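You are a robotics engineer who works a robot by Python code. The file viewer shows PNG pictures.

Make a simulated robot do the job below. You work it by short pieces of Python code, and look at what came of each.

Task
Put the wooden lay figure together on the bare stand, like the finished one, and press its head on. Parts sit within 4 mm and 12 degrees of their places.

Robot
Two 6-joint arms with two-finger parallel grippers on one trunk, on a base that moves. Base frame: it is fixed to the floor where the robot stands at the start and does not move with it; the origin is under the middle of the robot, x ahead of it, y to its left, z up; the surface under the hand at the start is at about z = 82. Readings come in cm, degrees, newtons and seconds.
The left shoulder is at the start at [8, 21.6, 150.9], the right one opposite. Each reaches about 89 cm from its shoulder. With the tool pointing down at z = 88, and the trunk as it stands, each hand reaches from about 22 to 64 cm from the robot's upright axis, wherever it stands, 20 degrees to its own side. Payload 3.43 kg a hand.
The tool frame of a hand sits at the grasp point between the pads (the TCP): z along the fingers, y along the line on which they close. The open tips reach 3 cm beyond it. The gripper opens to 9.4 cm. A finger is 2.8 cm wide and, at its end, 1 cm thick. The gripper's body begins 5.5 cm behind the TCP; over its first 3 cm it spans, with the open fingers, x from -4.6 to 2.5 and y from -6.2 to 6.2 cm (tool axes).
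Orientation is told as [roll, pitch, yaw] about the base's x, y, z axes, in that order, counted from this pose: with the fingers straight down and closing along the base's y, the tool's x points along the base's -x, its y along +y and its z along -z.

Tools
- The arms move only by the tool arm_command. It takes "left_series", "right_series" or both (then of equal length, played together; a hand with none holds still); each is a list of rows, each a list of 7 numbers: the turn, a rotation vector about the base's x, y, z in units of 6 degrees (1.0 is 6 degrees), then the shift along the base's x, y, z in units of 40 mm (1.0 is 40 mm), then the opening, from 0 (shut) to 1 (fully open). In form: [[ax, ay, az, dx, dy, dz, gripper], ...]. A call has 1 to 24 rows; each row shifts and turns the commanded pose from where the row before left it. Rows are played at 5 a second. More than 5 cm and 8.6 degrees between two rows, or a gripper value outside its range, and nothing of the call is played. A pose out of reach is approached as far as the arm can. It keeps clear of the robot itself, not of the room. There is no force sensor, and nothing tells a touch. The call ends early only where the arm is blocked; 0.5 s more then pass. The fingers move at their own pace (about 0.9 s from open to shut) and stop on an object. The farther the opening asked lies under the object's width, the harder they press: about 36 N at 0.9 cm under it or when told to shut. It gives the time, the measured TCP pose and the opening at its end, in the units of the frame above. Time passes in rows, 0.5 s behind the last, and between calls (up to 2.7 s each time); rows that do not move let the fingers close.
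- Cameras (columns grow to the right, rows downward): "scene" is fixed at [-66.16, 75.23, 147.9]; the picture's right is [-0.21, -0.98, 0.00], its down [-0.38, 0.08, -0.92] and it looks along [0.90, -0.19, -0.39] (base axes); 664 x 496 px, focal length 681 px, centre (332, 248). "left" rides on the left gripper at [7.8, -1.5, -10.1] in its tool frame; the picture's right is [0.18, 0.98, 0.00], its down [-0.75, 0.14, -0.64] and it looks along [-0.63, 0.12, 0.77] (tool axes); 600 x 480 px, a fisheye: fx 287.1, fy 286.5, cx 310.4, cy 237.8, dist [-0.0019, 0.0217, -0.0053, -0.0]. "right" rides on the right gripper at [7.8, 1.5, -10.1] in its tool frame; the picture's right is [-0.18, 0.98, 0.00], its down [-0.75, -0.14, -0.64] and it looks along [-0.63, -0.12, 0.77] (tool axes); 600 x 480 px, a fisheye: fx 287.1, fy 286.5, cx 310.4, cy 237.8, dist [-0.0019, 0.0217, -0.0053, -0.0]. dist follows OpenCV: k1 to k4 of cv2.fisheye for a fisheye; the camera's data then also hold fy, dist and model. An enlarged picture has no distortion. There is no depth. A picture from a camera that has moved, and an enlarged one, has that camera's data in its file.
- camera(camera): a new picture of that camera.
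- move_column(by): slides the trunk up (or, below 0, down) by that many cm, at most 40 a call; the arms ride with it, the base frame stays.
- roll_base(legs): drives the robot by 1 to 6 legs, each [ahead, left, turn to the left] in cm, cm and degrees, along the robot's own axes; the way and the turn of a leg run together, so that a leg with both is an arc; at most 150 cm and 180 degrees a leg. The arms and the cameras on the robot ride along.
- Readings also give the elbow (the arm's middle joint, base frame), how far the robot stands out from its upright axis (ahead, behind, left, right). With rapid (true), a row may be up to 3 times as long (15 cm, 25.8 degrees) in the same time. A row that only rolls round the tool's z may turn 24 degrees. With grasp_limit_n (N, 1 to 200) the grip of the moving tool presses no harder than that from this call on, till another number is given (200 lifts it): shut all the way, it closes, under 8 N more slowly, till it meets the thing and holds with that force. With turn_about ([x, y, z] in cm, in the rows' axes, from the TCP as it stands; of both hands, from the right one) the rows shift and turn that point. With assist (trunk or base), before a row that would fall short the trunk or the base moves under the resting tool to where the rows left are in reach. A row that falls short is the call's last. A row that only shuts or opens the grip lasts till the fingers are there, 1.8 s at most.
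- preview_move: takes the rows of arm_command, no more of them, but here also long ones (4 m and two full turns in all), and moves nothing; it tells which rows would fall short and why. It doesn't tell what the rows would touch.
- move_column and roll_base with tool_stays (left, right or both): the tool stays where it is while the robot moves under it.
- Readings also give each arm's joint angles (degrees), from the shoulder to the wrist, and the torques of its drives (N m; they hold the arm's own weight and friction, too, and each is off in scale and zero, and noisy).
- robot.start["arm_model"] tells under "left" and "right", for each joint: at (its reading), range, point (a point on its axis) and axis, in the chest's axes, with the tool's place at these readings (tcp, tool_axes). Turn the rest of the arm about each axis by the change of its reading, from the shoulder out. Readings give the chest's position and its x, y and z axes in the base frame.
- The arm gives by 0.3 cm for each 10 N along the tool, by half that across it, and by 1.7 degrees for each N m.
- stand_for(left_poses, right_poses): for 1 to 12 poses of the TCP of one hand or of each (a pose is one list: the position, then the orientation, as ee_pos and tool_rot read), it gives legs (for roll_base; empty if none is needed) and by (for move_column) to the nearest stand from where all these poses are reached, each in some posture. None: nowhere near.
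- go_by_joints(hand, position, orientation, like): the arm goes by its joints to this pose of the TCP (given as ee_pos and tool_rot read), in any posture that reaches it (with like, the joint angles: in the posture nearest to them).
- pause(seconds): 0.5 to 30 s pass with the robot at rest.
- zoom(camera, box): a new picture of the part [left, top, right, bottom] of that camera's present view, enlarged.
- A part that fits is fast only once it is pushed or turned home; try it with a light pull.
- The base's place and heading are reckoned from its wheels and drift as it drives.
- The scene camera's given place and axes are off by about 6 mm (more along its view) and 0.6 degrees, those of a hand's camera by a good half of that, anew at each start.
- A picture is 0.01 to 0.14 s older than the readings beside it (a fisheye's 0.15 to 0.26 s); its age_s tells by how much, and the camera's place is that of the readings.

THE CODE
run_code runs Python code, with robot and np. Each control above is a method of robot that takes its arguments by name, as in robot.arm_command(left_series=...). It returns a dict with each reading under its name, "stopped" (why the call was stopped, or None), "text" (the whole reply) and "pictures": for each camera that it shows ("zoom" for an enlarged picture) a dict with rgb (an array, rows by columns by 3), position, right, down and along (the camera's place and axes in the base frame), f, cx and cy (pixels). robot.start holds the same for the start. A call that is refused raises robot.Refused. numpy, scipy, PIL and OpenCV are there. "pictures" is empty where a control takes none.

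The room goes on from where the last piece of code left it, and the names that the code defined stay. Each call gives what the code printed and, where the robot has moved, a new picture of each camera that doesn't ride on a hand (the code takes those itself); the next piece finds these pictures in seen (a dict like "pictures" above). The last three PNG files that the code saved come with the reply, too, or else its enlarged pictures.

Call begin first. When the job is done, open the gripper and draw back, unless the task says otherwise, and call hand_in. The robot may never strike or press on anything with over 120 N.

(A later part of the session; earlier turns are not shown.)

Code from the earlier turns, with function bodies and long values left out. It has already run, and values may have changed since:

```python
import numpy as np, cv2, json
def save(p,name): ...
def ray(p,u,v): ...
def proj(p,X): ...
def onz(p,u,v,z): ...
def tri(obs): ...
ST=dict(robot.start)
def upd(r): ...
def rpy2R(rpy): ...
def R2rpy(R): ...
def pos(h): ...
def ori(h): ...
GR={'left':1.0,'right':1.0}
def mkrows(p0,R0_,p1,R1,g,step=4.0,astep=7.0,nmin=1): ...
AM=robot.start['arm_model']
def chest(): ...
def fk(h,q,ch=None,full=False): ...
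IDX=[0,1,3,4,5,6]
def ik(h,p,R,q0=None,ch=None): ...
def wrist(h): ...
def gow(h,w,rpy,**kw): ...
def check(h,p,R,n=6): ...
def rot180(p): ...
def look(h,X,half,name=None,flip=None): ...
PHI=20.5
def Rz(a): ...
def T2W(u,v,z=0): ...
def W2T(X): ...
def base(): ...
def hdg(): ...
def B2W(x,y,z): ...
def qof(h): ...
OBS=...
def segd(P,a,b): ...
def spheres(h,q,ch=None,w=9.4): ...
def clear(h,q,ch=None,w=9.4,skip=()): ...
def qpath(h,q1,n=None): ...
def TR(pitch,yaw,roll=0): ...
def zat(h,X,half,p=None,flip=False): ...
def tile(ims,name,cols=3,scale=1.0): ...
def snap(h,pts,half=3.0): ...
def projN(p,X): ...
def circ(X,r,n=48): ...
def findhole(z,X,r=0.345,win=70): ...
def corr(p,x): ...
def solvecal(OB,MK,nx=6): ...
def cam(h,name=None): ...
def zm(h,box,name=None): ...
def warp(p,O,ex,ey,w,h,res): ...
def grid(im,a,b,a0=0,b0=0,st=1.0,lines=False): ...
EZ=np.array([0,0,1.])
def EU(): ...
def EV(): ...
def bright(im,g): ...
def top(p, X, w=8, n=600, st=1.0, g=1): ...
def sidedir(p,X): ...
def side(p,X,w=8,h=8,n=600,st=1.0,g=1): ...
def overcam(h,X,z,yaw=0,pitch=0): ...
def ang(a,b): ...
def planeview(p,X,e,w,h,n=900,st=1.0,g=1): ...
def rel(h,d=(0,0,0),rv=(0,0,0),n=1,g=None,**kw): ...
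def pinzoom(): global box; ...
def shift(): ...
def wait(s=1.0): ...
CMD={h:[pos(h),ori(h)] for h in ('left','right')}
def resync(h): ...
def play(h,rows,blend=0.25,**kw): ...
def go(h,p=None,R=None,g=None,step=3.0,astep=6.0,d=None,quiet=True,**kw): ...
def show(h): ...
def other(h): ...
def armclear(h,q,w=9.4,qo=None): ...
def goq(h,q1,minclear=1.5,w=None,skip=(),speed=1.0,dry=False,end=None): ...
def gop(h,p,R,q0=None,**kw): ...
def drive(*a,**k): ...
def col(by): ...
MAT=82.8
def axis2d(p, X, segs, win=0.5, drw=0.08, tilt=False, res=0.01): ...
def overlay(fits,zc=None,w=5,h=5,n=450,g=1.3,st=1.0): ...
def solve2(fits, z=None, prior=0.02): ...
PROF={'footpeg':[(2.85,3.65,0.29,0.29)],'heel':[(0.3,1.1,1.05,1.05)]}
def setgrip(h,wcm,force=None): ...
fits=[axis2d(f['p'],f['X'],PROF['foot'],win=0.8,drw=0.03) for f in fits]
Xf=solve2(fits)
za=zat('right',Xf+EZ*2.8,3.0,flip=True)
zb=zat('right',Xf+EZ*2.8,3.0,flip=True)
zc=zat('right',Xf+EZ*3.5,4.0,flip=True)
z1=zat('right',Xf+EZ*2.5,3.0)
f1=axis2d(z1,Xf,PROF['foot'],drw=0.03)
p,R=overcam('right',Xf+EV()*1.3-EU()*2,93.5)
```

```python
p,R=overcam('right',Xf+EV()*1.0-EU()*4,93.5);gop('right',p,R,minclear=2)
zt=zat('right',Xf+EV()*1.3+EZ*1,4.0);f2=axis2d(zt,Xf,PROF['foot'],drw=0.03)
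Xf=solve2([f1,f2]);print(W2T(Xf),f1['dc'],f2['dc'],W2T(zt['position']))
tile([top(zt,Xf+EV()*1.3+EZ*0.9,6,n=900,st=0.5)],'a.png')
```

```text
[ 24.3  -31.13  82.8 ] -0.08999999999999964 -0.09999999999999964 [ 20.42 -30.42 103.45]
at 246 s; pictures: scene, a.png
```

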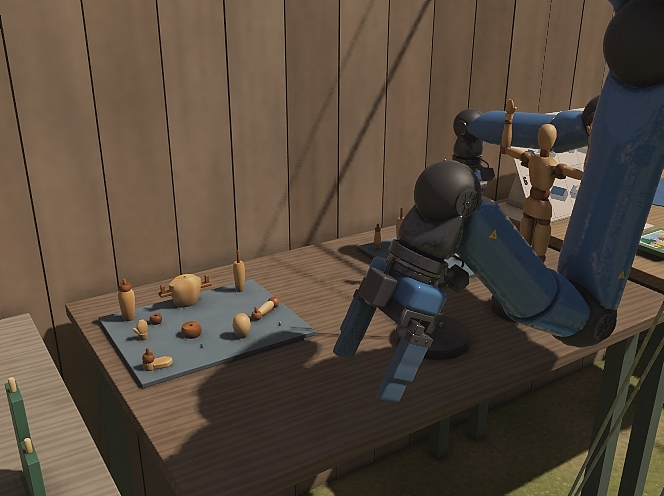

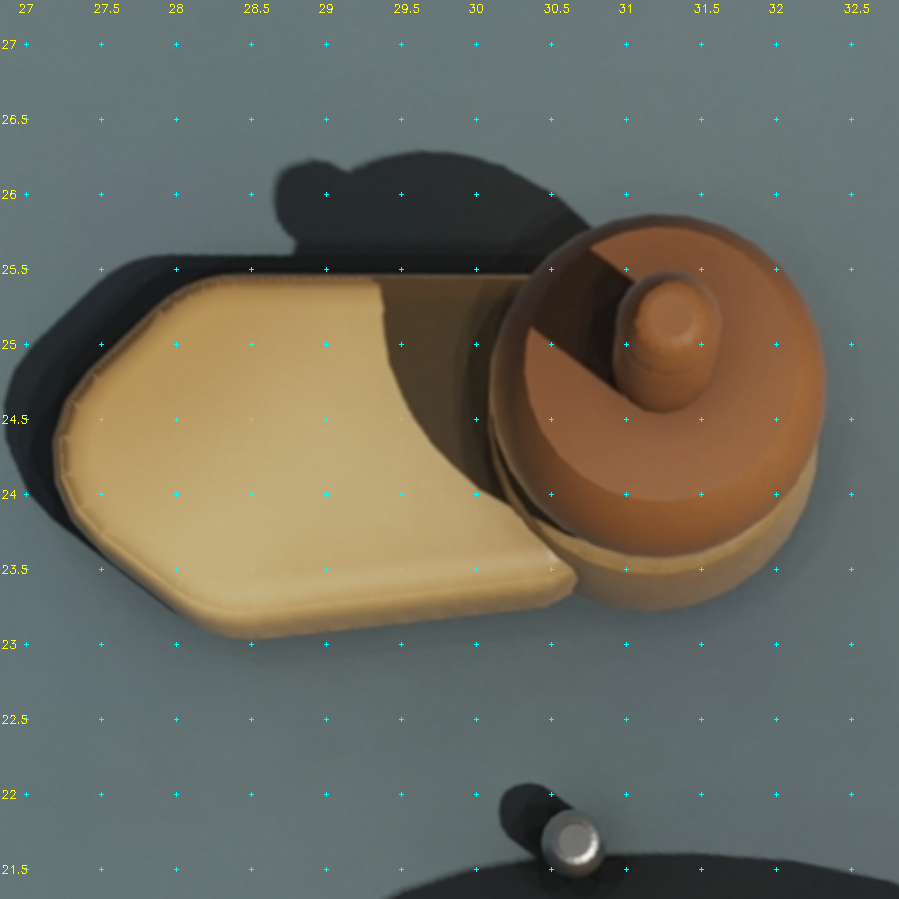

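```python
def hv(yaw): return Rz(PHI+yaw)[:,0]
def gpose(X,yaw,tilt,edge,back):
    R=TR(tilt,yaw);tip=np.array(X)-back*hv(yaw)+EZ*(edge-back*np.tan(np.radians(tilt)))
    return tip-3.0*R[:,2],R
HELD={}
def hold(h,X,name,yaw=None):
    p,R=pos(h),CMD[h][1]
    HELD[h]=dict(name=name,off=R.T@(np.array(X)-p),up=R.T@EZ,fw=None if yaw is None else R.T@hv(yaw))
def heldX(h,cmd=False):
    return (CMD[h][0] if cmd else pos(h))+CMD[h][1]@HELD[h]['off']
def lateral(h,X,prof,zc,half=3.0,win=0.5,drw=0.03):
    z=zat(h,np.array(X)+EZ*zc,half);f=axis2d(z,X,prof,win=win,drw=drw);return f,np.array(X)+f['e']*f['dc']
p,R=gpose(Xf,2.3,22,3.4,0.4)
gop('right',p+EZ*3,R,minclear=2,skip=('table',))
setgrip('right',2.8)
go('right',p,step=1.5)
f,Xf=lateral('right',Xf,PROF['foot'],2.5);print(f['dc'],W2T(Xf))
pp=pos('right');print('offset in tool',ori('right').T@(Xf-pp))
im,a,b=warp(f['p'],Xf+EZ*2.5,f['e'],EZ,6,6,0.01)
tile([overlay([f],MAT+2.5,6,6,600)],'a.png')
```

```text
Traceback (most recent call last):
  File "code49", line 15, in <module>
    gop('right',p+EZ*3,R,minclear=2,skip=('table',))
    ~~~^^^^^^^^^^^^^^^^^^^^^^^^^^^^^^^^^^^^^^^^^^^^^
  File "code38", line 54, in gop
    return goq(h,q,end=(np.array(p,float),R),**kw)
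  File "code38", line 41, in goq
    if c[0]<minclear: raise RuntimeError('too close %s'%(c,))
                      ^^^^^^^^^^^^^^^^^^^^^^^^^^^^^^^^^^^^^^^
RuntimeError: too close (1.8, 'figarms/fore')
at 246 s; pictures: none, as the robot has not moved
```

```python
gop('right',p+EZ*3,R,minclear=1.2,skip=('table',))
setgrip('right',2.8)
go('right',p,step=1.5)
f,Xf=lateral('right',Xf,PROF['foot'],2.5);print(f['dc'],W2T(Xf))
print('offset in tool',ori('right').T@(Xf+EZ*3.5-pos('right')))
tile([overlay([f],MAT+2.5,6,6,600)],'a.png')
```

```text
-0.18999999999999972 [ 24.31 -30.94  82.8 ]
offset in tool [-0.53  0.19  2.9 ]
at 253 s; pictures: scene, a.png
```

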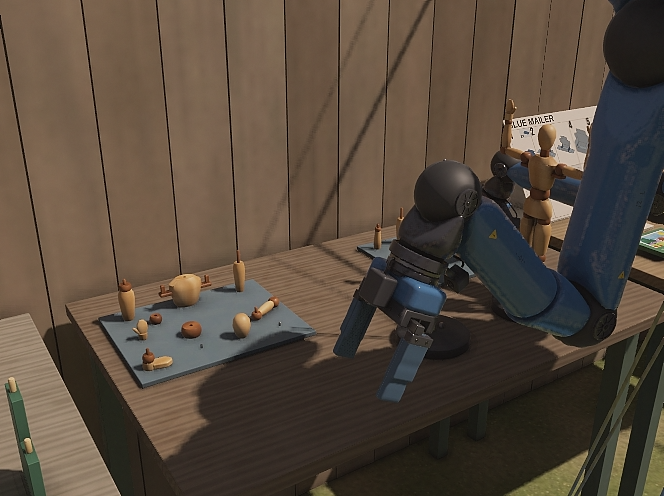

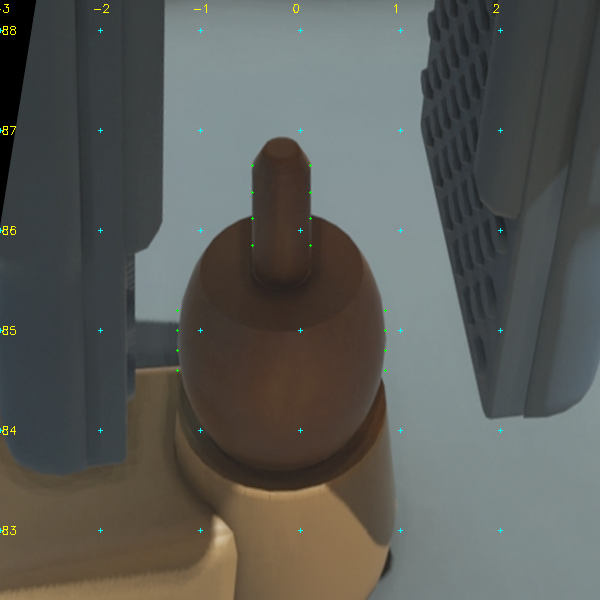

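```python
go('right',d=R[:,1]*0.1)
print(setgrip('right',0,force=14))
hold('right',Xf,'foot2',92.3)
f,X2=lateral('right',Xf,[(1.8,2.4,1.04,1.04)],2.5);print(f['dc'],'in tool',ori('right').T@(X2+EZ*3.5-pos('right')))
go('right',d=[0,0,3],step=1)
g,X3=lateral('right',heldX('right'),[(1.8,2.4,1.04,1.04)],2.5);print(g['dc'])
tile([overlay([f],MAT+2,6,6,600),overlay([g],g['X'][2]+2,6,6,600)],'a.png');show('right')
```

```text
0.5
-0.3799999999999999 in tool [-0.5   0.44  3.03]
-0.2899999999999998
right T [ 22.9  -31.19  91.71] rpy [0.0, -22.0, 2.4] w 0.5 j [-16.5, 24.3, 0.0, 78.4, -5.4, -81.3, 14.2]
at 259 s; pictures: scene, a.png
```

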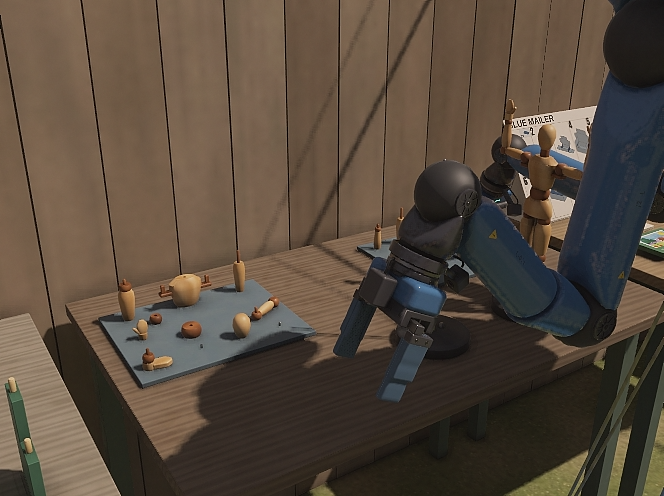

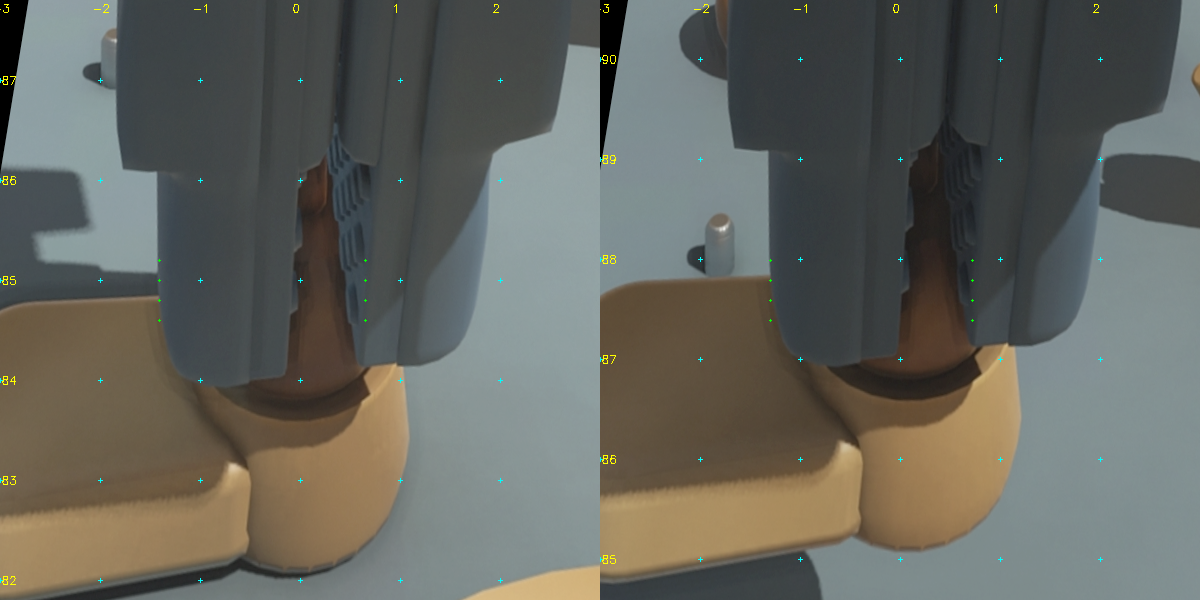

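```python
go('right',d=[0,0,8])
gop('right',T2W(14,-42,103),TR(22,-10),minclear=1.2)
col(12)
goq('right',[20,10,0,118,0,-105,0]);goq('right',[60,0,0,125,0,-103,0])
drive(-52,6)
PINR=T2W(-0.5,-2.1,84.15)
def placepose(h,X,yaw,tilt):
    R=TR(tilt,yaw);return np.array(X)-R@HELD[h]['off'],R
for dz in (0,3,10):
    p,R=placepose('right',PINR+EZ*dz,90,22);q,e=ik('right',p,R,[0,10,0,80,30,-70,-90]);print(q,round(e,2),clear('right',q,w=0.5,skip=('disc','table')),clear('right',q,w=0.5,skip=('disc','table','rod')))
```

```text
chest z 150.86
drive [[-10.9, 30.4, 0.0]] (16.7, 'figh1/elbow')
base at [-52.04   5.89 150.72] 20.566103816354026
[ -5.76  14.47   0.    68.98  22.14 -81.75 -87.06] 0.0 (1.1, 'rod/body') (2.3, 'fig/cam')
[ -5.76  13.5    0.    75.8   21.93 -87.18 -84.85] 0.0 (1.1, 'rod/body') (2.3, 'fig/cam')
[ -5.76  13.29   0.    88.65  22.18 -98.91 -80.11] 0.0 (1.1, 'rod/body') (2.3, 'fig/cam')
at 274 s; pictures: scene
```

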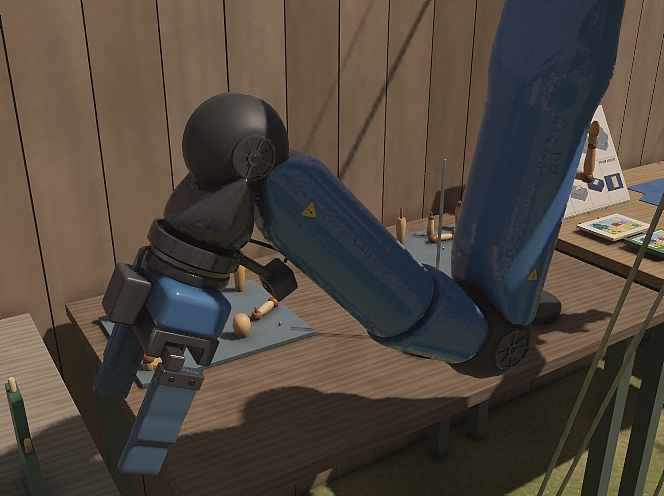

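```python
def camoff(h): return np.array([7.8,-1.5 if h=='left' else 1.5,-10.1])
def obspose(h,X,az,el,D,al=20,dy=0):
    C=np.array(X)-D*np.cos(np.radians(el))*hv(az)+D*np.sin(np.radians(el))*EZ
    R=TR(90-el-al,az+dy);return C-R@camoff(h),R
def margin(h,q):
    rg=np.array(AM[h]['range'])[IDX];x=np.array(q)[IDX];return round(float(np.minimum(x-rg[:,0],rg[:,1]-x).min()),1)
def obsscan(h,X,azs,els,Ds,als=(10,30),qo=None,q0=(0,0,0,100,0,-70,0)):
    out=[]
    for az in azs:
        for el in els:
            for D in Ds:
                for al in als:
                    p,R=obspose(h,X,az,el,D,al);q,e=ik(h,p,R,q0)
                    if e<0.02:
                        c=min(clear(h,q),armclear(h,q,qo=qo));print(az,el,D,al,np.round(q),c)
p,R=placepose('right',PINR+EZ*2,90,22);qw,e=ik('right',p,R,[0,10,0,80,30,-70,-90])
obsscan('left',PINR+EZ*1,(0,-20,-45),(20,),(24,30),qo=qw)
```

```text
0 20 24 10 [-60.  -4.   0.  84. -61. -60.  84.] (2.4, 'arm:finger/body')
0 20 24 30 [-54.  -0.   0.  82. -36. -61.  66.] (3.3, 'arm:fore/elbow')
0 20 30 10 [-70.  -8.   0.  92. -60. -70.  85.] (3.4, 'arm:body/elbow')
0 20 30 30 [-62.  -6.   0.  92. -37. -69.  71.] (3.9, 'arm:fore/elbow')
-20 20 24 10 [-46. -13.   0.  93. -47. -31.  56.] (3.8, 'arm:finger/body')
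-20 20 24 30 [-42.  -7.   0.  90. -20. -46.  31.] (4.7, 'arm:body/body')
-20 20 30 10 [-53. -22.   0. 103. -50. -37.  61.] (7.3, 'arm:finger/body')
-20 20 30 30 [-47. -16.   0. 101. -22. -50.  36.] (7.0, 'table/finger')
-45 20 24 10 [-20. -12.   0.  92.  46. -31. -55.] (4.9, 'arm:finger/body')
-45 20 24 30 [-23.  -6.   0.  89.  20. -46. -31.] (4.9, 'table/finger')
-45 20 30 10 [-13. -21.   0. 103.  50. -37. -60.] (8.6, 'arm:finger/body')
-45 20 30 30 [-18. -15.   0. 100.  22. -50. -36.] (7.0, 'table/finger')
at 274 s; pictures: none, as the robot has not moved
```

```python
QOB=(-30,-10,0,95,0,-50,0)
def observe(h,X,az,el=22,D=28,al=25,dy=0,q0=None,**kw):
    p,R=obspose(h,X,az,el,D,al,dy);return gop(h,p,R,q0 if q0 is not None else QOB,**kw)
goq('left',[20,0,0,115,0,-95,0])
ROD=T2W(-0.5,0,84.15)
observe('left',ROD+EZ,-75,28,26,25,q0=(0,0,0,95,30,-70,-50))
s1=zat('left',ROD+EZ*1.5,4.5)
observe('left',ROD+EZ,-22,22,28,25)
s2=zat('left',ROD+EZ*1.5,4.5)
PROF['rod']=[(1.2,4,0.29,0.29)]
fr=[axis2d(s,ROD,PROF['rod'],win=1.2,drw=0.04) for s in (s1,s2)];ROD=solve2(fr);print(W2T(ROD),[(f['dc'],f['dr']) for f in fr])
fr=[axis2d(s,ROD,PROF['rod'],win=0.3,drw=0.04) for s in (s1,s2)]
tile([overlay([f],85,7,6,600,g=1.6,st=0.5) for f in fr]+[top(s,ROD+EZ*0.0,7,g=1.6,st=0.5) for s in (s1,s2)],'a.png',cols=2);show('left')
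```

```text
[-0.44  0.23 84.15] [(-0.119999999999999, 0.010000000000000009), (-0.2399999999999991, 0.010000000000000009)]
left T [-12.41   6.3   93.62] rpy [-0.5, -43.0, -21.6] w 9.39 j [-40.1, -16.9, 0.0, 101.8, -17.3, -44.5, 26.1]
at 284 s; pictures: scene, a.png
```

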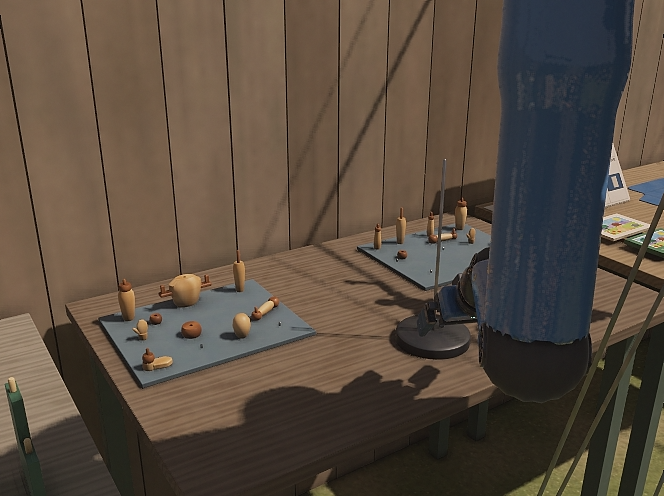

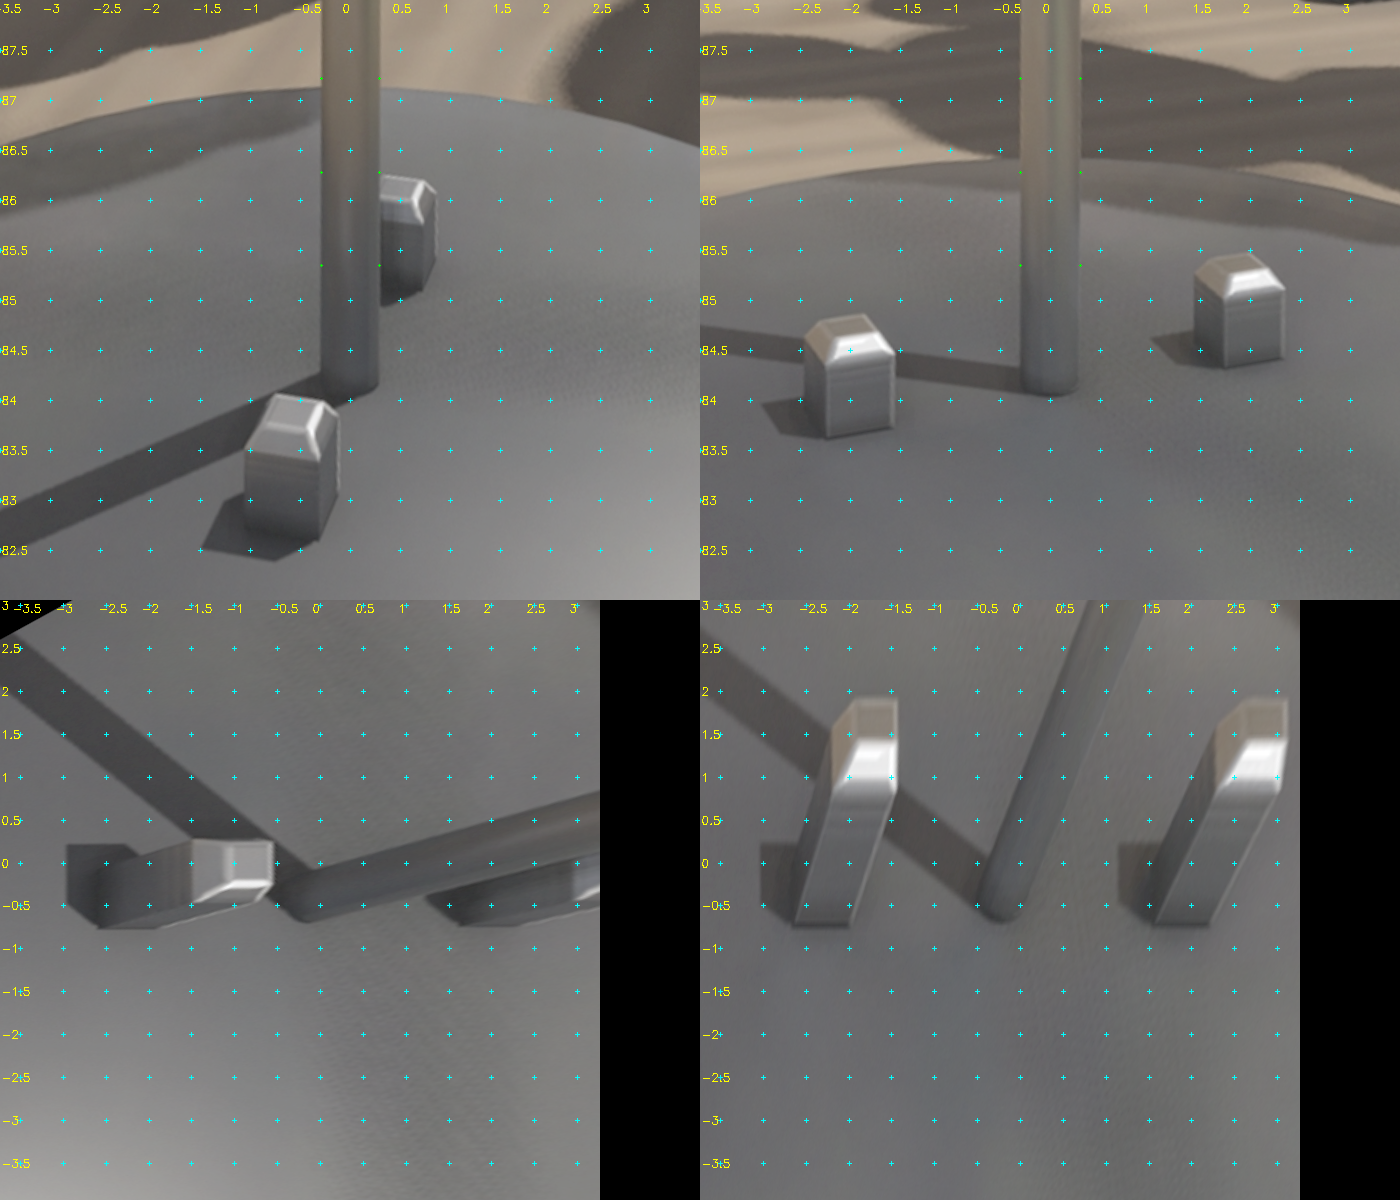

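```python
STZ=84.18;ROD[2]=STZ
def setrod():
    t=W2T(ROD);OBS['rod']=((t[0],t[1],84),(t[0],t[1],117.3),0.35)
setrod()
def leg(s,z=0): return ROD+EV()*2.11*s+EZ*z
def via(h,W,minclear=2.0,skip=(),dry=False):
    # W: list of (p,R); check all legs first
    q=qof(h);Q=[]
    for p,R in W:
        q1,e=ik(h,np.array(p,float),R,q)
        if e>0.05: raise RuntimeError('unreachable %s %.2f'%(q1,e))
        c=min(min(clear(h,q+(q1-q)*s,w=ST[h+'_gripper_width'],skip=skip),armclear(h,q+(q1-q)*s,ST[h+'_gripper_width'])) for s in np.linspace(0,1,16))
        print(np.round(q1),c);Q.append(q1);q=q1
        if c[0]<minclear and not dry: raise RuntimeError('too close')
    if dry: return
    for (p,R),q1 in zip(W,Q): goq(h,q1,minclear=minclear-0.3,skip=skip,end=(np.array(p,float),R))
W=[(T2W(-21,-22,103),TR(22,20)),(T2W(-14,-11,100),TR(22,45)),(T2W(-4,-7,98),TR(22,80)),placepose('right',leg(-1,4)-EV()*1.5,90,22)]
via('right',W,dry=True)
```

```text
[ 29. -28.   0. 133.  16. -91. -47.] (3.1, 'figarms/body')
[  1. -17.   0. 121.  16. -88. -45.] (-0.1, 'figh1/body')
[ -2.   5.   0.  95.  22. -95. -75.] (0.5, 'figh1/fore')
[ -4.  13.   0.  78.  22. -89. -86.] (0.8, 'fig/cam')
at 284 s; pictures: none, as the robot has not moved
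```

```python
del OBS['fig']
for k,s in enumerate((-1,1)):
    OBS['figleg%d'%k]=((-1.4+2.1*s,-23.8,85),(-1.4+2.1*s,-23.8,102),1.9)
    OBS['figtr%d'%k]=((-1.4+1.2*s,-23.8,104),(-1.4+1.2*s,-23.8,113),2.7)
    OBS['figft%d'%k]=((-1.4+2.1*s,-23.8,85),(-1.4+2.1*s,-20.8,85),1.5)
OBS['fighead']=((-1.4,-23.8,115),(-1.4,-23.8,119.3),2.0)
gop('left',T2W(-16,24,100),TR(35,-15),QOB)
W=[(T2W(-23,-20,99),TR(22,15)),(T2W(-22,-4,97),TR(22,70)),(T2W(-10,-4,95),TR(22,90)),placepose('right',leg(-1,3.5)-EV()*0.8,90,22)]
via('right',W,dry=True)
```

```text
[ 24. -34.   0. 129.  14. -79. -40.] (3.8, 'figarms/body')
[-14. -25.   0. 121.  18. -84. -56.] (5.6, 'figh1/body')
[ -7.  -2.   0.  98.  22. -93. -81.] (3.9, 'rod/body')
[ -5.  13.   0.  77.  22. -88. -85.] (1.8, 'rod/body')
at 286 s; pictures: scene
```

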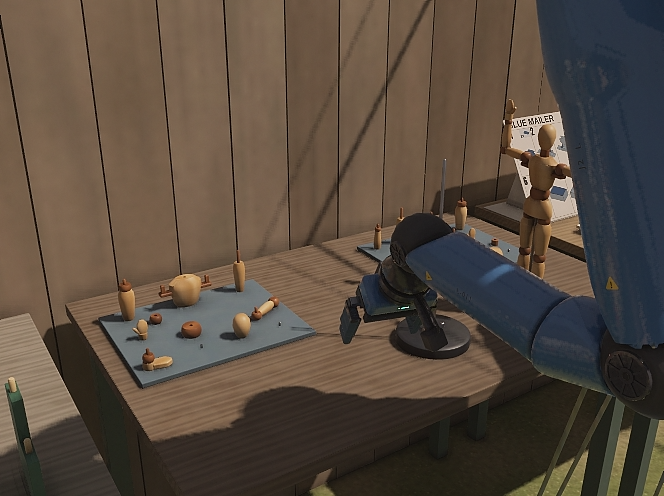

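```python
drive(-70,6)
goq('right',[5,-8,0,118,0,-90,0])
goq('right',[-12,-12,0,112,18,-88,-60]);show('right')
drive(-52,6)
show('right')
W=[(T2W(-10,-4,95),TR(22,90))]
via('right',W)
observe('left',ROD+EZ,-25,22,28,25)
s2=zat('left',ROD+EZ*1.5,4.5);f=axis2d(s2,ROD,PROF['rod'],win=1.2,drw=0.04)
s1=zat('right',ROD+EZ*4,4.5);f1=axis2d(s1,ROD,PROF['rod'],win=1.2,drw=0.04)
print(f['dc'],f1['dc'],W2T(solve2([f,f1])))
tile([overlay([f],85,7,6,500,g=1.6),overlay([f1],87,7,6,500,g=1.6),cam('right')],'a.png')
```

```text
drive [[-18.0, 0.4, 0.0]] (14.2, 'table/finger')
base at [-70.7    6.34 150.78] 20.627798185992585
right T [-31.83  -2.52  97.1 ] rpy [-1.7, -21.2, 73.9] w 0.5 j [-12.0, -11.8, 0.0, 111.5, 17.8, -87.8, -60.2]
drive [[17.9, -0.3, 0.0]] (7.2, 'figh1/fore')
base at [-51.84   6.11 150.78] 20.59695065199946
right T [-13.46  -2.77  97.11] rpy [-1.9, -21.3, 73.8] w 0.5 j [-12.0, -11.8, 0.0, 111.5, 17.8, -87.8, -60.2]
[ -7.  -3.   0.  99.  22. -93. -82.] (3.9, 'rod/body')
-0.21999999999999909 -0.16999999999999904 [-0.46  0.49 84.18]
at 302 s; pictures: scene, a.png
```

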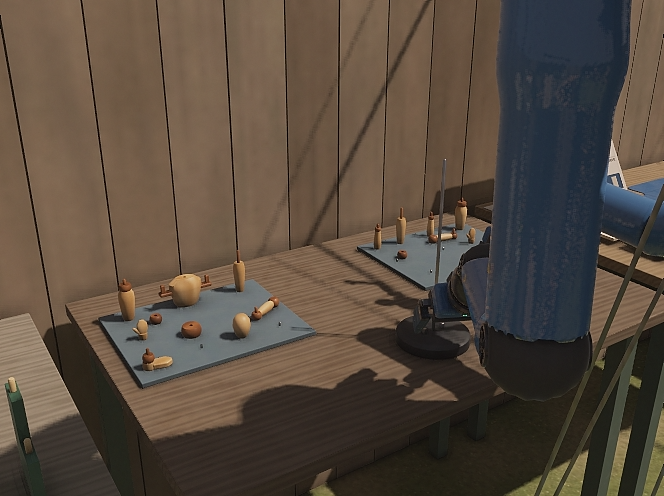

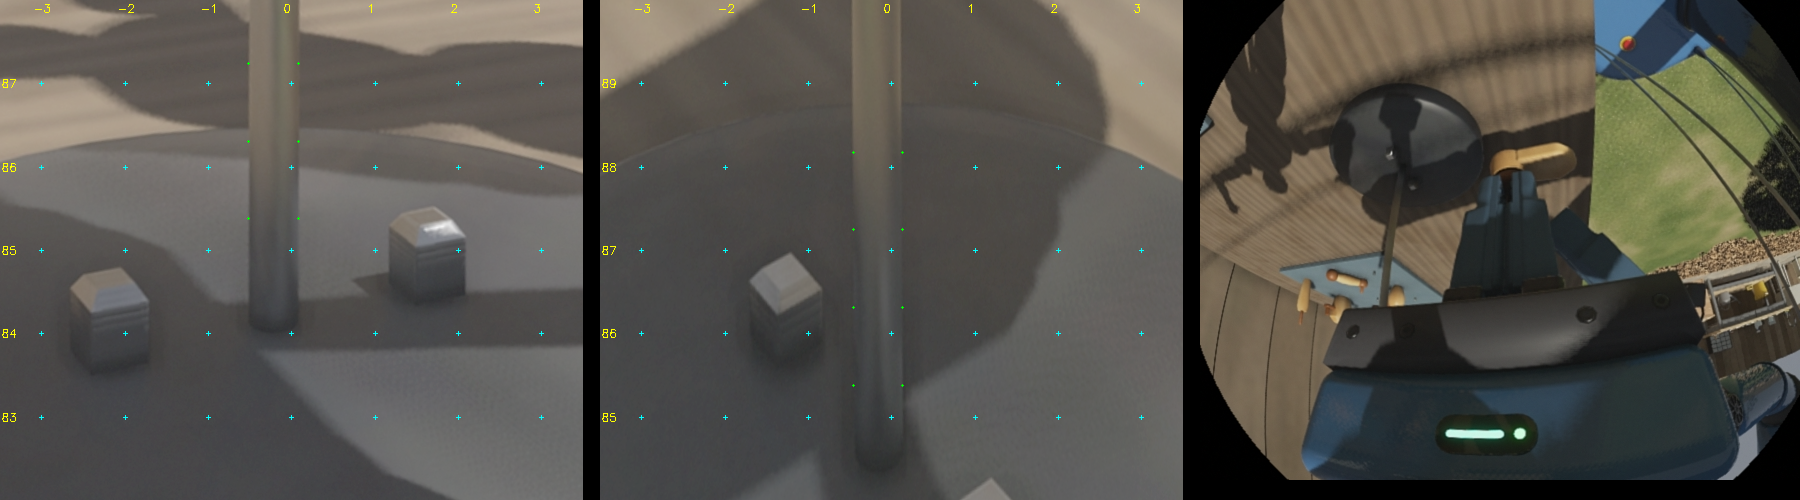

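```python
ROD=solve2([f,f1]);setrod()
via('right',[placepose('right',leg(-1,3.5)-EV()*0.8,90,22)],minclear=1.5)
p,R=placepose('right',leg(-1,1.9),90,22);go('right',p,R,step=1)
T=leg(-1)
o=zat('left',T+EZ*2.5,4.5);w=zat('right',T+EZ*2,3.5)
tile([side(o,T+EZ*2.5,8,8,700,g=1.6,st=0.5),side(w,T+EZ*1.5,7,7,700,g=1.6,st=0.5)],'a.png');show('right');print(W2T(heldX('right')),W2T(T))
```

```text
[ -5.  13.   0.  77.  22. -88. -85.] (1.9, 'rod/finger')
right T [-0.42 -3.23 92.26] rpy [0.0, -22.2, 90.0] w 0.5 j [-5.9, 13.0, 0.0, 74.6, 22.1, -85.6, -85.2]
[-0.48 -1.67 86.14] [-0.46 -1.62 84.18]
at 305 s; pictures: scene, a.png
```

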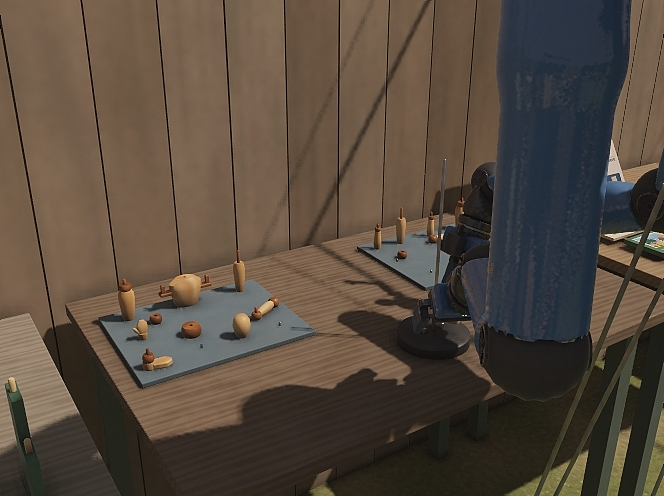

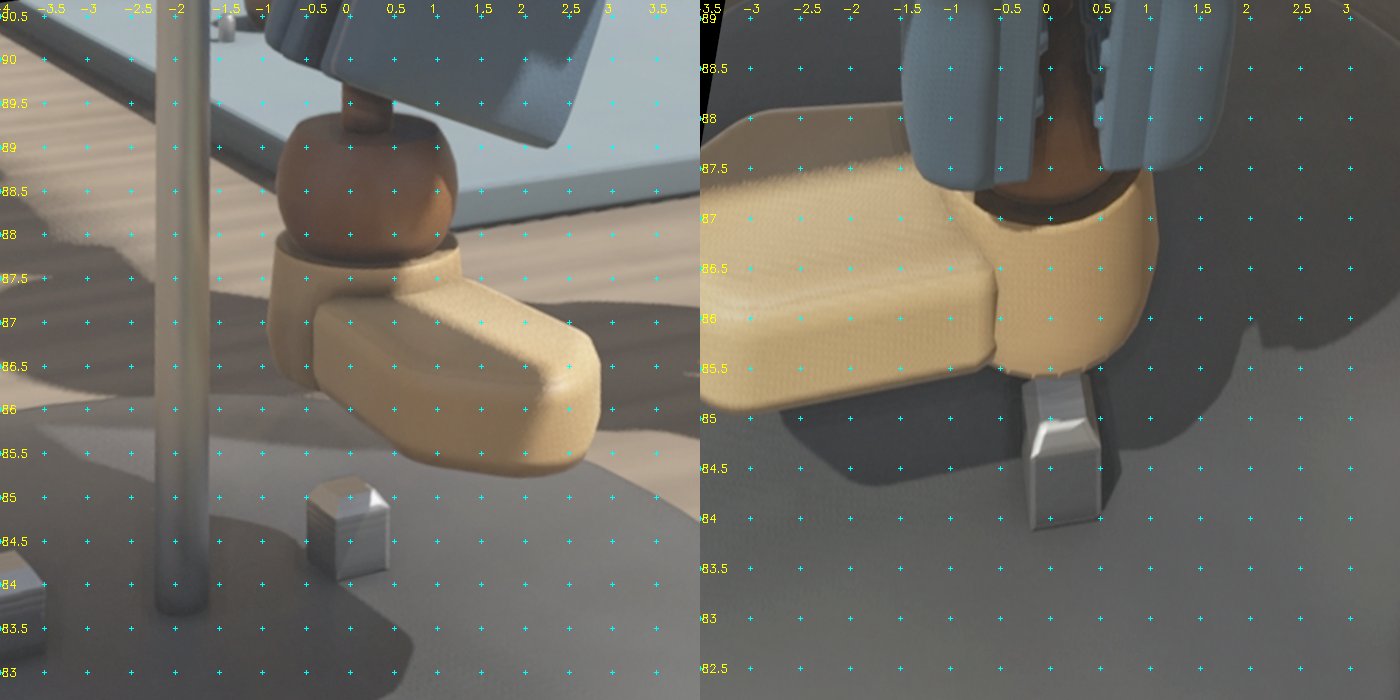

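```python
def delta(obs):
    # obs: list of (picture, X, part minus peg along picture's right)
    A=np.array([sidedir(p,X)[0][:2] for p,X,s in obs]);b=np.array([s for p,X,s in obs])
    return np.r_[np.linalg.lstsq(A,b,rcond=None)[0],0]
def nudge(h,dl,z=None,dz=0,**kw):
    p=pos(h)-dl;p[2]=CMD[h][0][2]+dz if z is None else z
    return go(h,p,step=0.5,blend=0,**kw)
dl=delta([(o,T,0.2),(w,T,-0.1)]);print(Rz(-PHI)@dl)
nudge('right',dl,dz=-0.75)
o=zat('left',T+EZ*2.2,3.5);w=zat('right',T+EZ*1.2,3.0)
tile([side(o,T+EZ*2.2,6,6,600,g=1.6,st=0.5),side(w,T+EZ*1.2,5,5,600,g=1.6,st=0.5),top(w,heldX('right')-EU()*1,6,st=0.5,g=1.6)],'a.png');print(W2T(heldX('right')),Rz(-PHI)@(pos('right')-CMD['right'][0]))
```

```text
[-0.12 -0.16  0.  ]
[-0.5  -1.52 85.27] [-0.14 -0.01 -0.08]
at 306 s; pictures: scene, a.png
```

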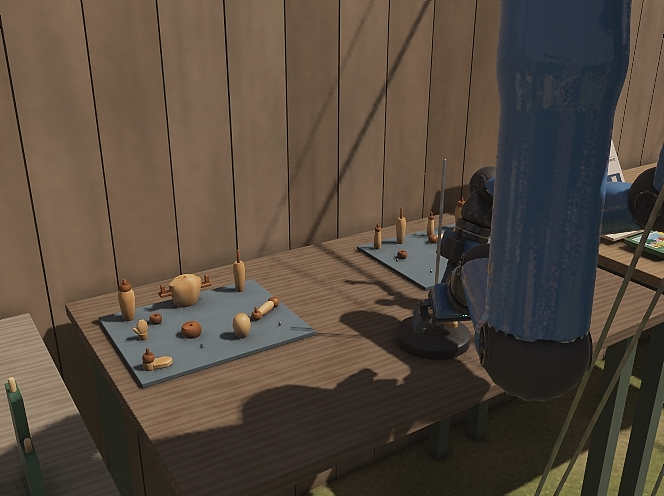

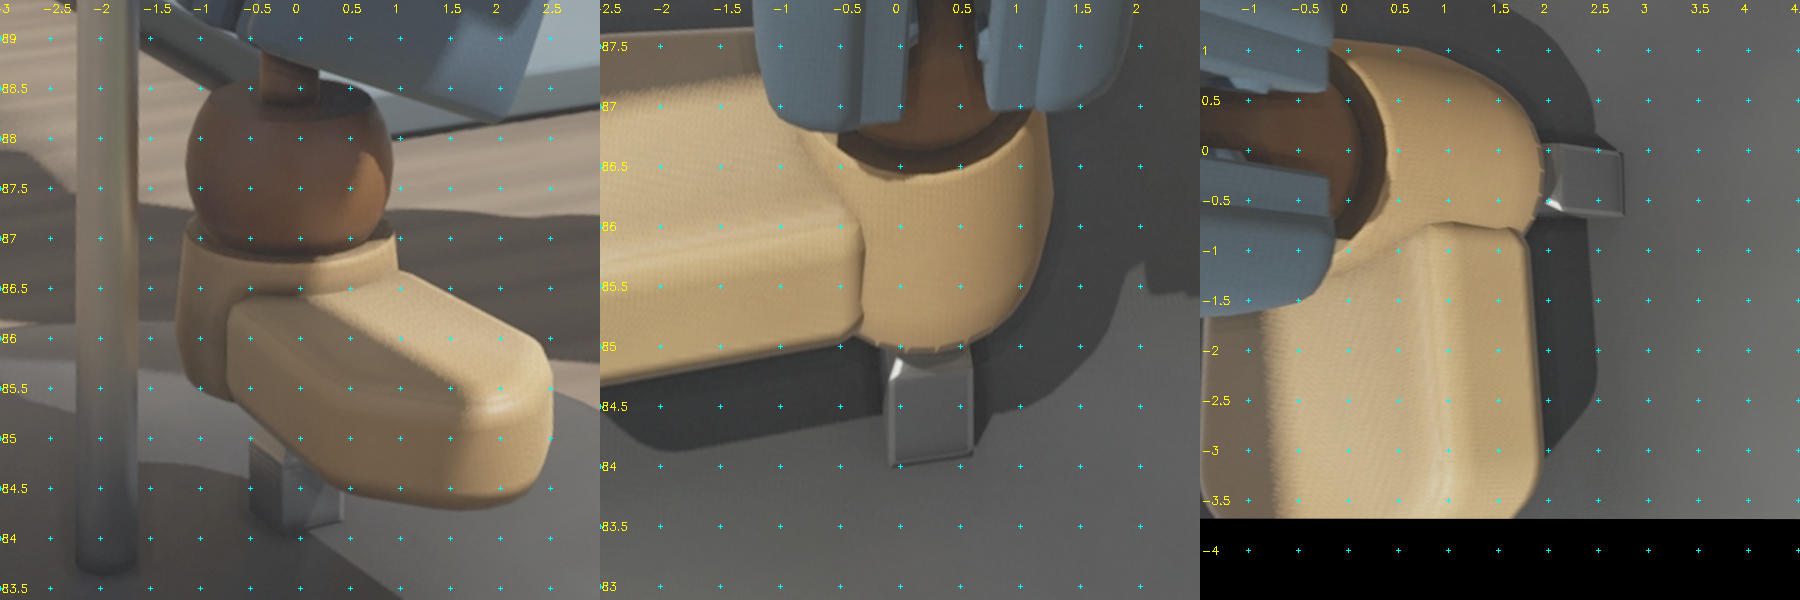

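```python
go('right',d=-EV()*0.06-EU()*0.02-EZ*0.6,step=0.15,blend=0)
o=zat('left',T+EZ*2.2,3.5);w=zat('right',T+EZ*1.2,3.0)
tile([side(o,T+EZ*2.2,6,6,600,g=1.6,st=0.5),side(w,T+EZ*1.2,5,5,600,g=1.6,st=0.5)],'a.png');print(W2T(heldX('right')),Rz(-PHI)@(pos('right')-CMD['right'][0]))
```

```text
[-0.49 -1.31 84.81] [-0.1   0.26  0.06]
at 308 s; pictures: scene, a.png
```

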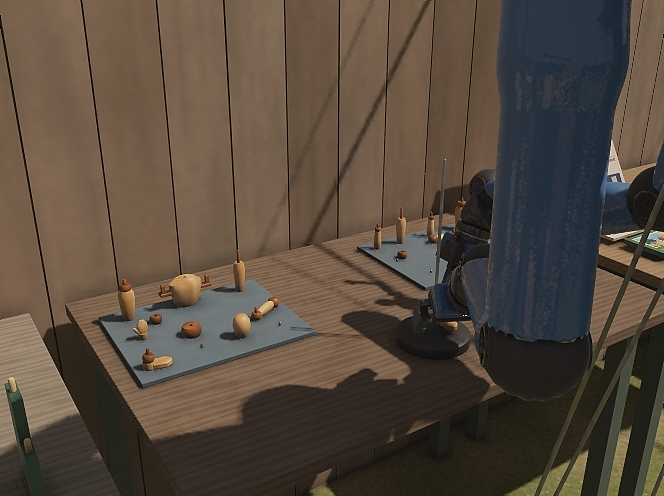

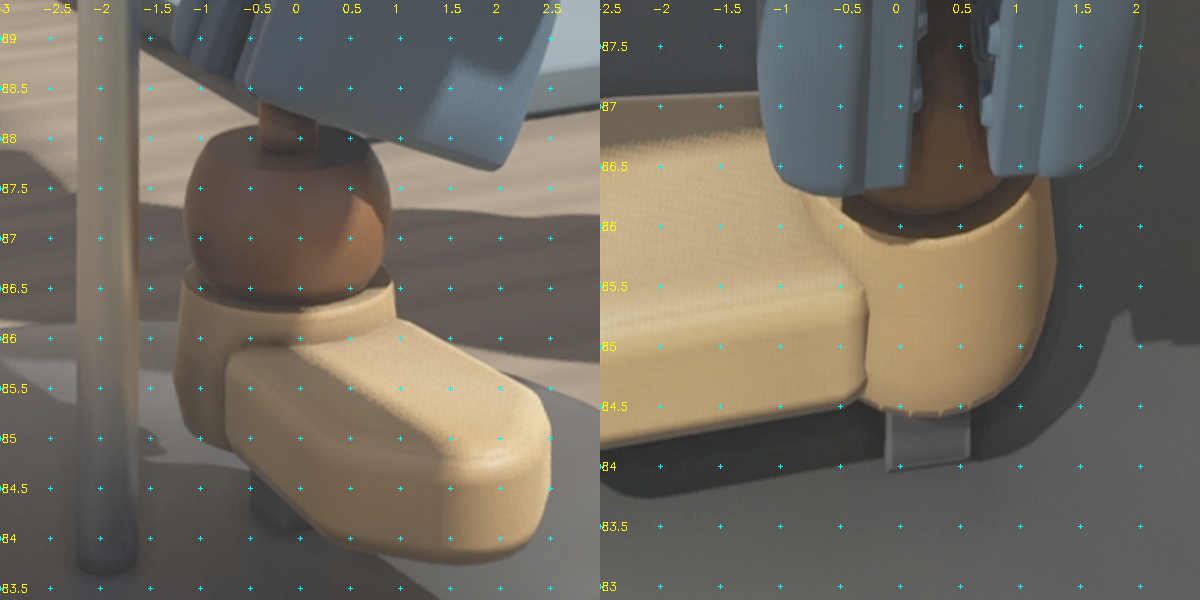

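```python
go('right',d=-EZ*0.65,step=0.15,blend=0)
o=zat('left',T+EZ*2.2,3.5);w=zat('right',T+EZ*1.2,3.0)
tile([side(o,T+EZ*2.2,6,6,600,g=1.6,st=0.5),side(w,T+EZ*1.2,5,5,600,g=1.6,st=0.5)],'a.png');print(W2T(heldX('right')),Rz(-PHI)@(pos('right')-CMD['right'][0]))
```

```text
[-0.42 -1.52 84.15] [-0.04  0.06  0.05]
at 309 s; pictures: scene, a.png
```

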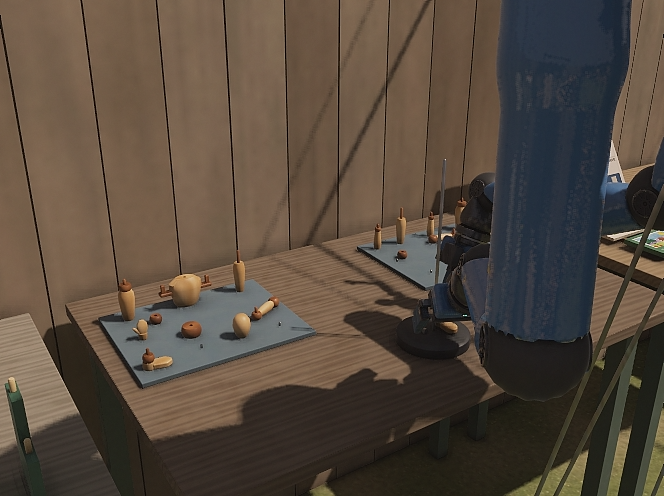

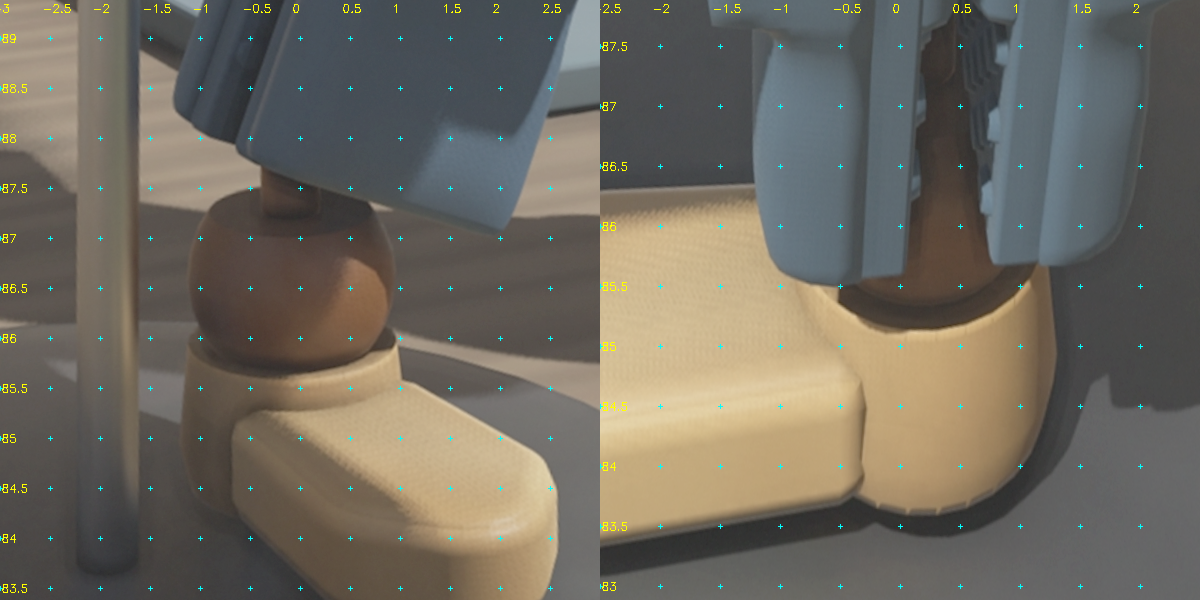

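```python
go('right',d=-EZ*0.17,step=0.15,blend=0)
setgrip('right',2.0)
go('right',d=EZ*2.5-EV()*1.5,step=1)
o=zat('left',T+EZ*2.2,3.5);w=zat('right',T+EZ*1.2,3.5)
tile([side(o,T+EZ*2.2,7,7,600,g=1.6,st=0.5),top(w,T-EU()*1+EZ*0.1,7,st=0.5,g=1.6)],'a.png')
```

```text
at 313 s; pictures: scene, a.png
```

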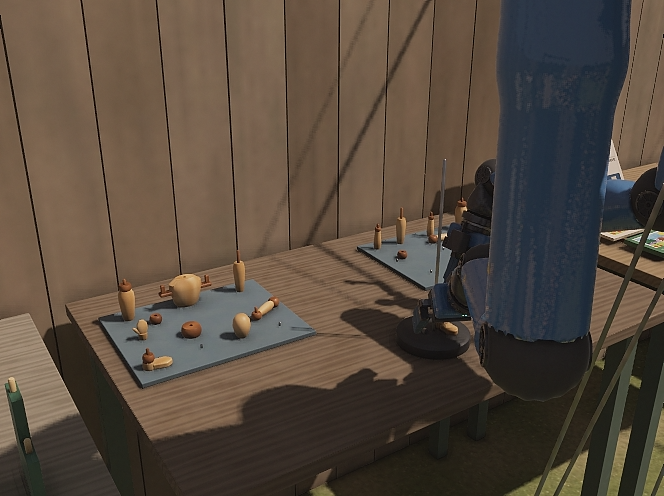

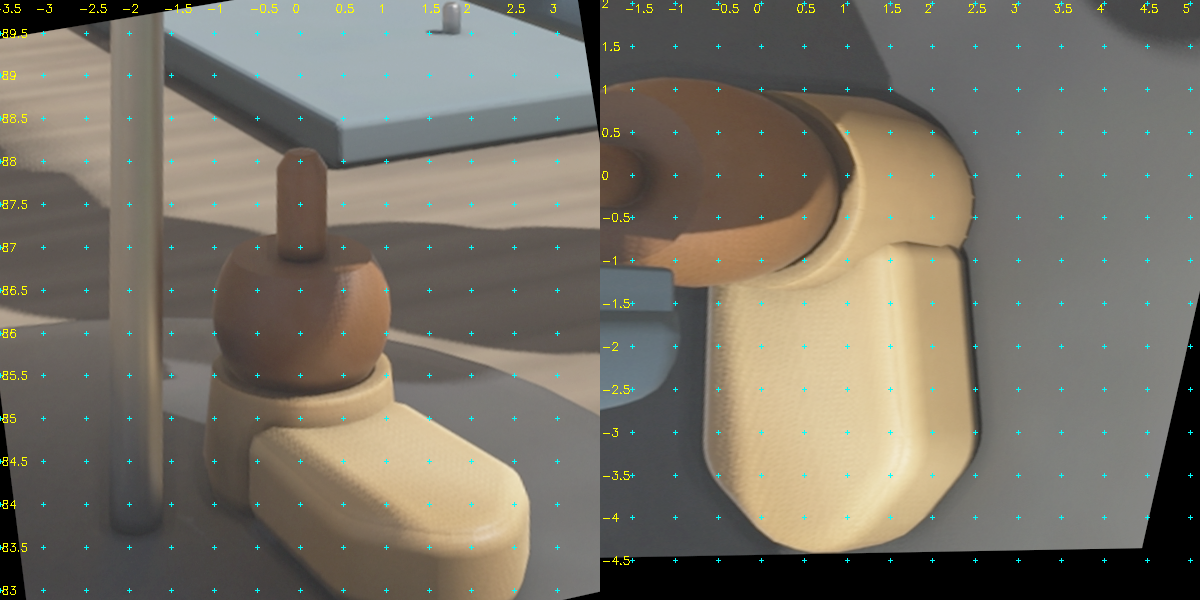

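```python
OBS['footR']=(tuple(W2T(leg(-1,1))),tuple(W2T(leg(-1,3))),1.1)
def RB(x,y,z):
    c=chest()[0];return B2W(x,y,z-150.8+c[2])
def inpose(h):
    s=1 if h=='left' else -1
    return RB(27,15*s,103),TR(22,-45*s+hdg()-PHI)
gop('left',T2W(-16,24,100),TR(35,-15),QOB)
via('right',[(T2W(-4,-6,97),TR(22,90)),(T2W(-16,-4,98),TR(22,80)),inpose('right')],minclear=1.5)
QIN={'right':qof('right')};show('right')
drive(-43,17);col(-10)
Xf=T2W(16.9,49.4,82.9)
setgrip('left',6)
p,R=overcam('left',Xf-EV()*1.0-EU()*2,93.5);gop('left',p,R,[10,30,0,80,0,-95,0])
zt=zat('left',Xf-EV()*1.3+EZ*1,4.0)
tile([top(zt,Xf-EV()*1.3+EZ*0.8,6,n=800,st=0.5)],'a.png');print(W2T(zt['position']))
```

```text
[ -3.   7.   0.  91.  22. -96. -84.] (1.3, 'figtr0/cam')
Traceback (most recent call last):
  File "code63", line 9, in <module>
    via('right',[(T2W(-4,-6,97),TR(22,90)),(T2W(-16,-4,98),TR(22,80)),inpose('right')],minclear=1.5)
    ~~~^^^^^^^^^^^^^^^^^^^^^^^^^^^^^^^^^^^^^^^^^^^^^^^^^^^^^^^^^^^^^^^^^^^^^^^^^^^^^^^^^^^^^^^^^^^^^
  File "code55", line 15, in via
    if c[0]<minclear and not dry: raise RuntimeError('too close')
                                  ^^^^^^^^^^^^^^^^^^^^^^^^^^^^^^^
RuntimeError: too close
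at 315 s; pictures: scene
```

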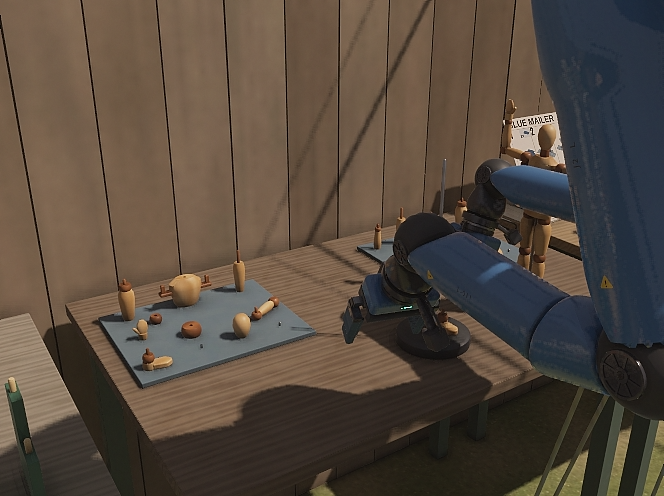

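```python
via('right',[(T2W(-6,-4.6,95),TR(22,90)),(T2W(-16,-4,96),TR(22,80)),inpose('right')],minclear=1.5)
QIN={'right':qof('right')};show('right')
drive(-43,17);col(-10)
Xf=T2W(16.9,49.4,82.9)
setgrip('left',6)
p,R=overcam('left',Xf-EV()*1.0-EU()*2,93.5);gop('left',p,R,[10,30,0,80,0,-95,0])
zt=zat('left',Xf-EV()*1.3+EZ*1,4.0)
tile([top(zt,Xf-EV()*1.3+EZ*0.8,6,n=800,st=0.5)],'a.png');print(W2T(zt['position']))
```

```text
[ -5.   3.   0.  92.  22. -93. -83.] (2.4, 'footR/finger')
[ -9. -14.   0. 111.  21. -90. -70.] (2.6, 'rod/body')
[ -5. -36.   0. 137.  14. -85. -39.] (5.7, 'figh1/fore')
right T [-24.81  -8.88 103.15] rpy [-0.2, -21.9, 45.0] w 1.99 j [-5.5, -36.1, 0.0, 137.8, 13.7, -84.6, -38.6]
drive [[8.6, 11.0, 0.0]] (9.9, 'rod/finger')
base at [-42.82  17.42 150.74] 20.58420895894182
chest z 141.11
Traceback (most recent call last):
  File "code64", line 7, in <module>
    p,R=overcam('left',Xf-EV()*1.0-EU()*2,93.5);gop('left',p,R,[10,30,0,80,0,-95,0])
                                                ~~~^^^^^^^^^^^^^^^^^^^^^^^^^^^^^^^^^
  File "code38", line 54, in gop
    return goq(h,q,end=(np.array(p,float),R),**kw)
  File "code38", line 41, in goq
    if c[0]<minclear: raise RuntimeError('too close %s'%(c,))
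                      ^^^^^^^^^^^^^^^^^^^^^^^^^^^^^^^^^^^^^^^
RuntimeError: too close (-0.7, 'table/finger')
at 328 s; pictures: scene
```

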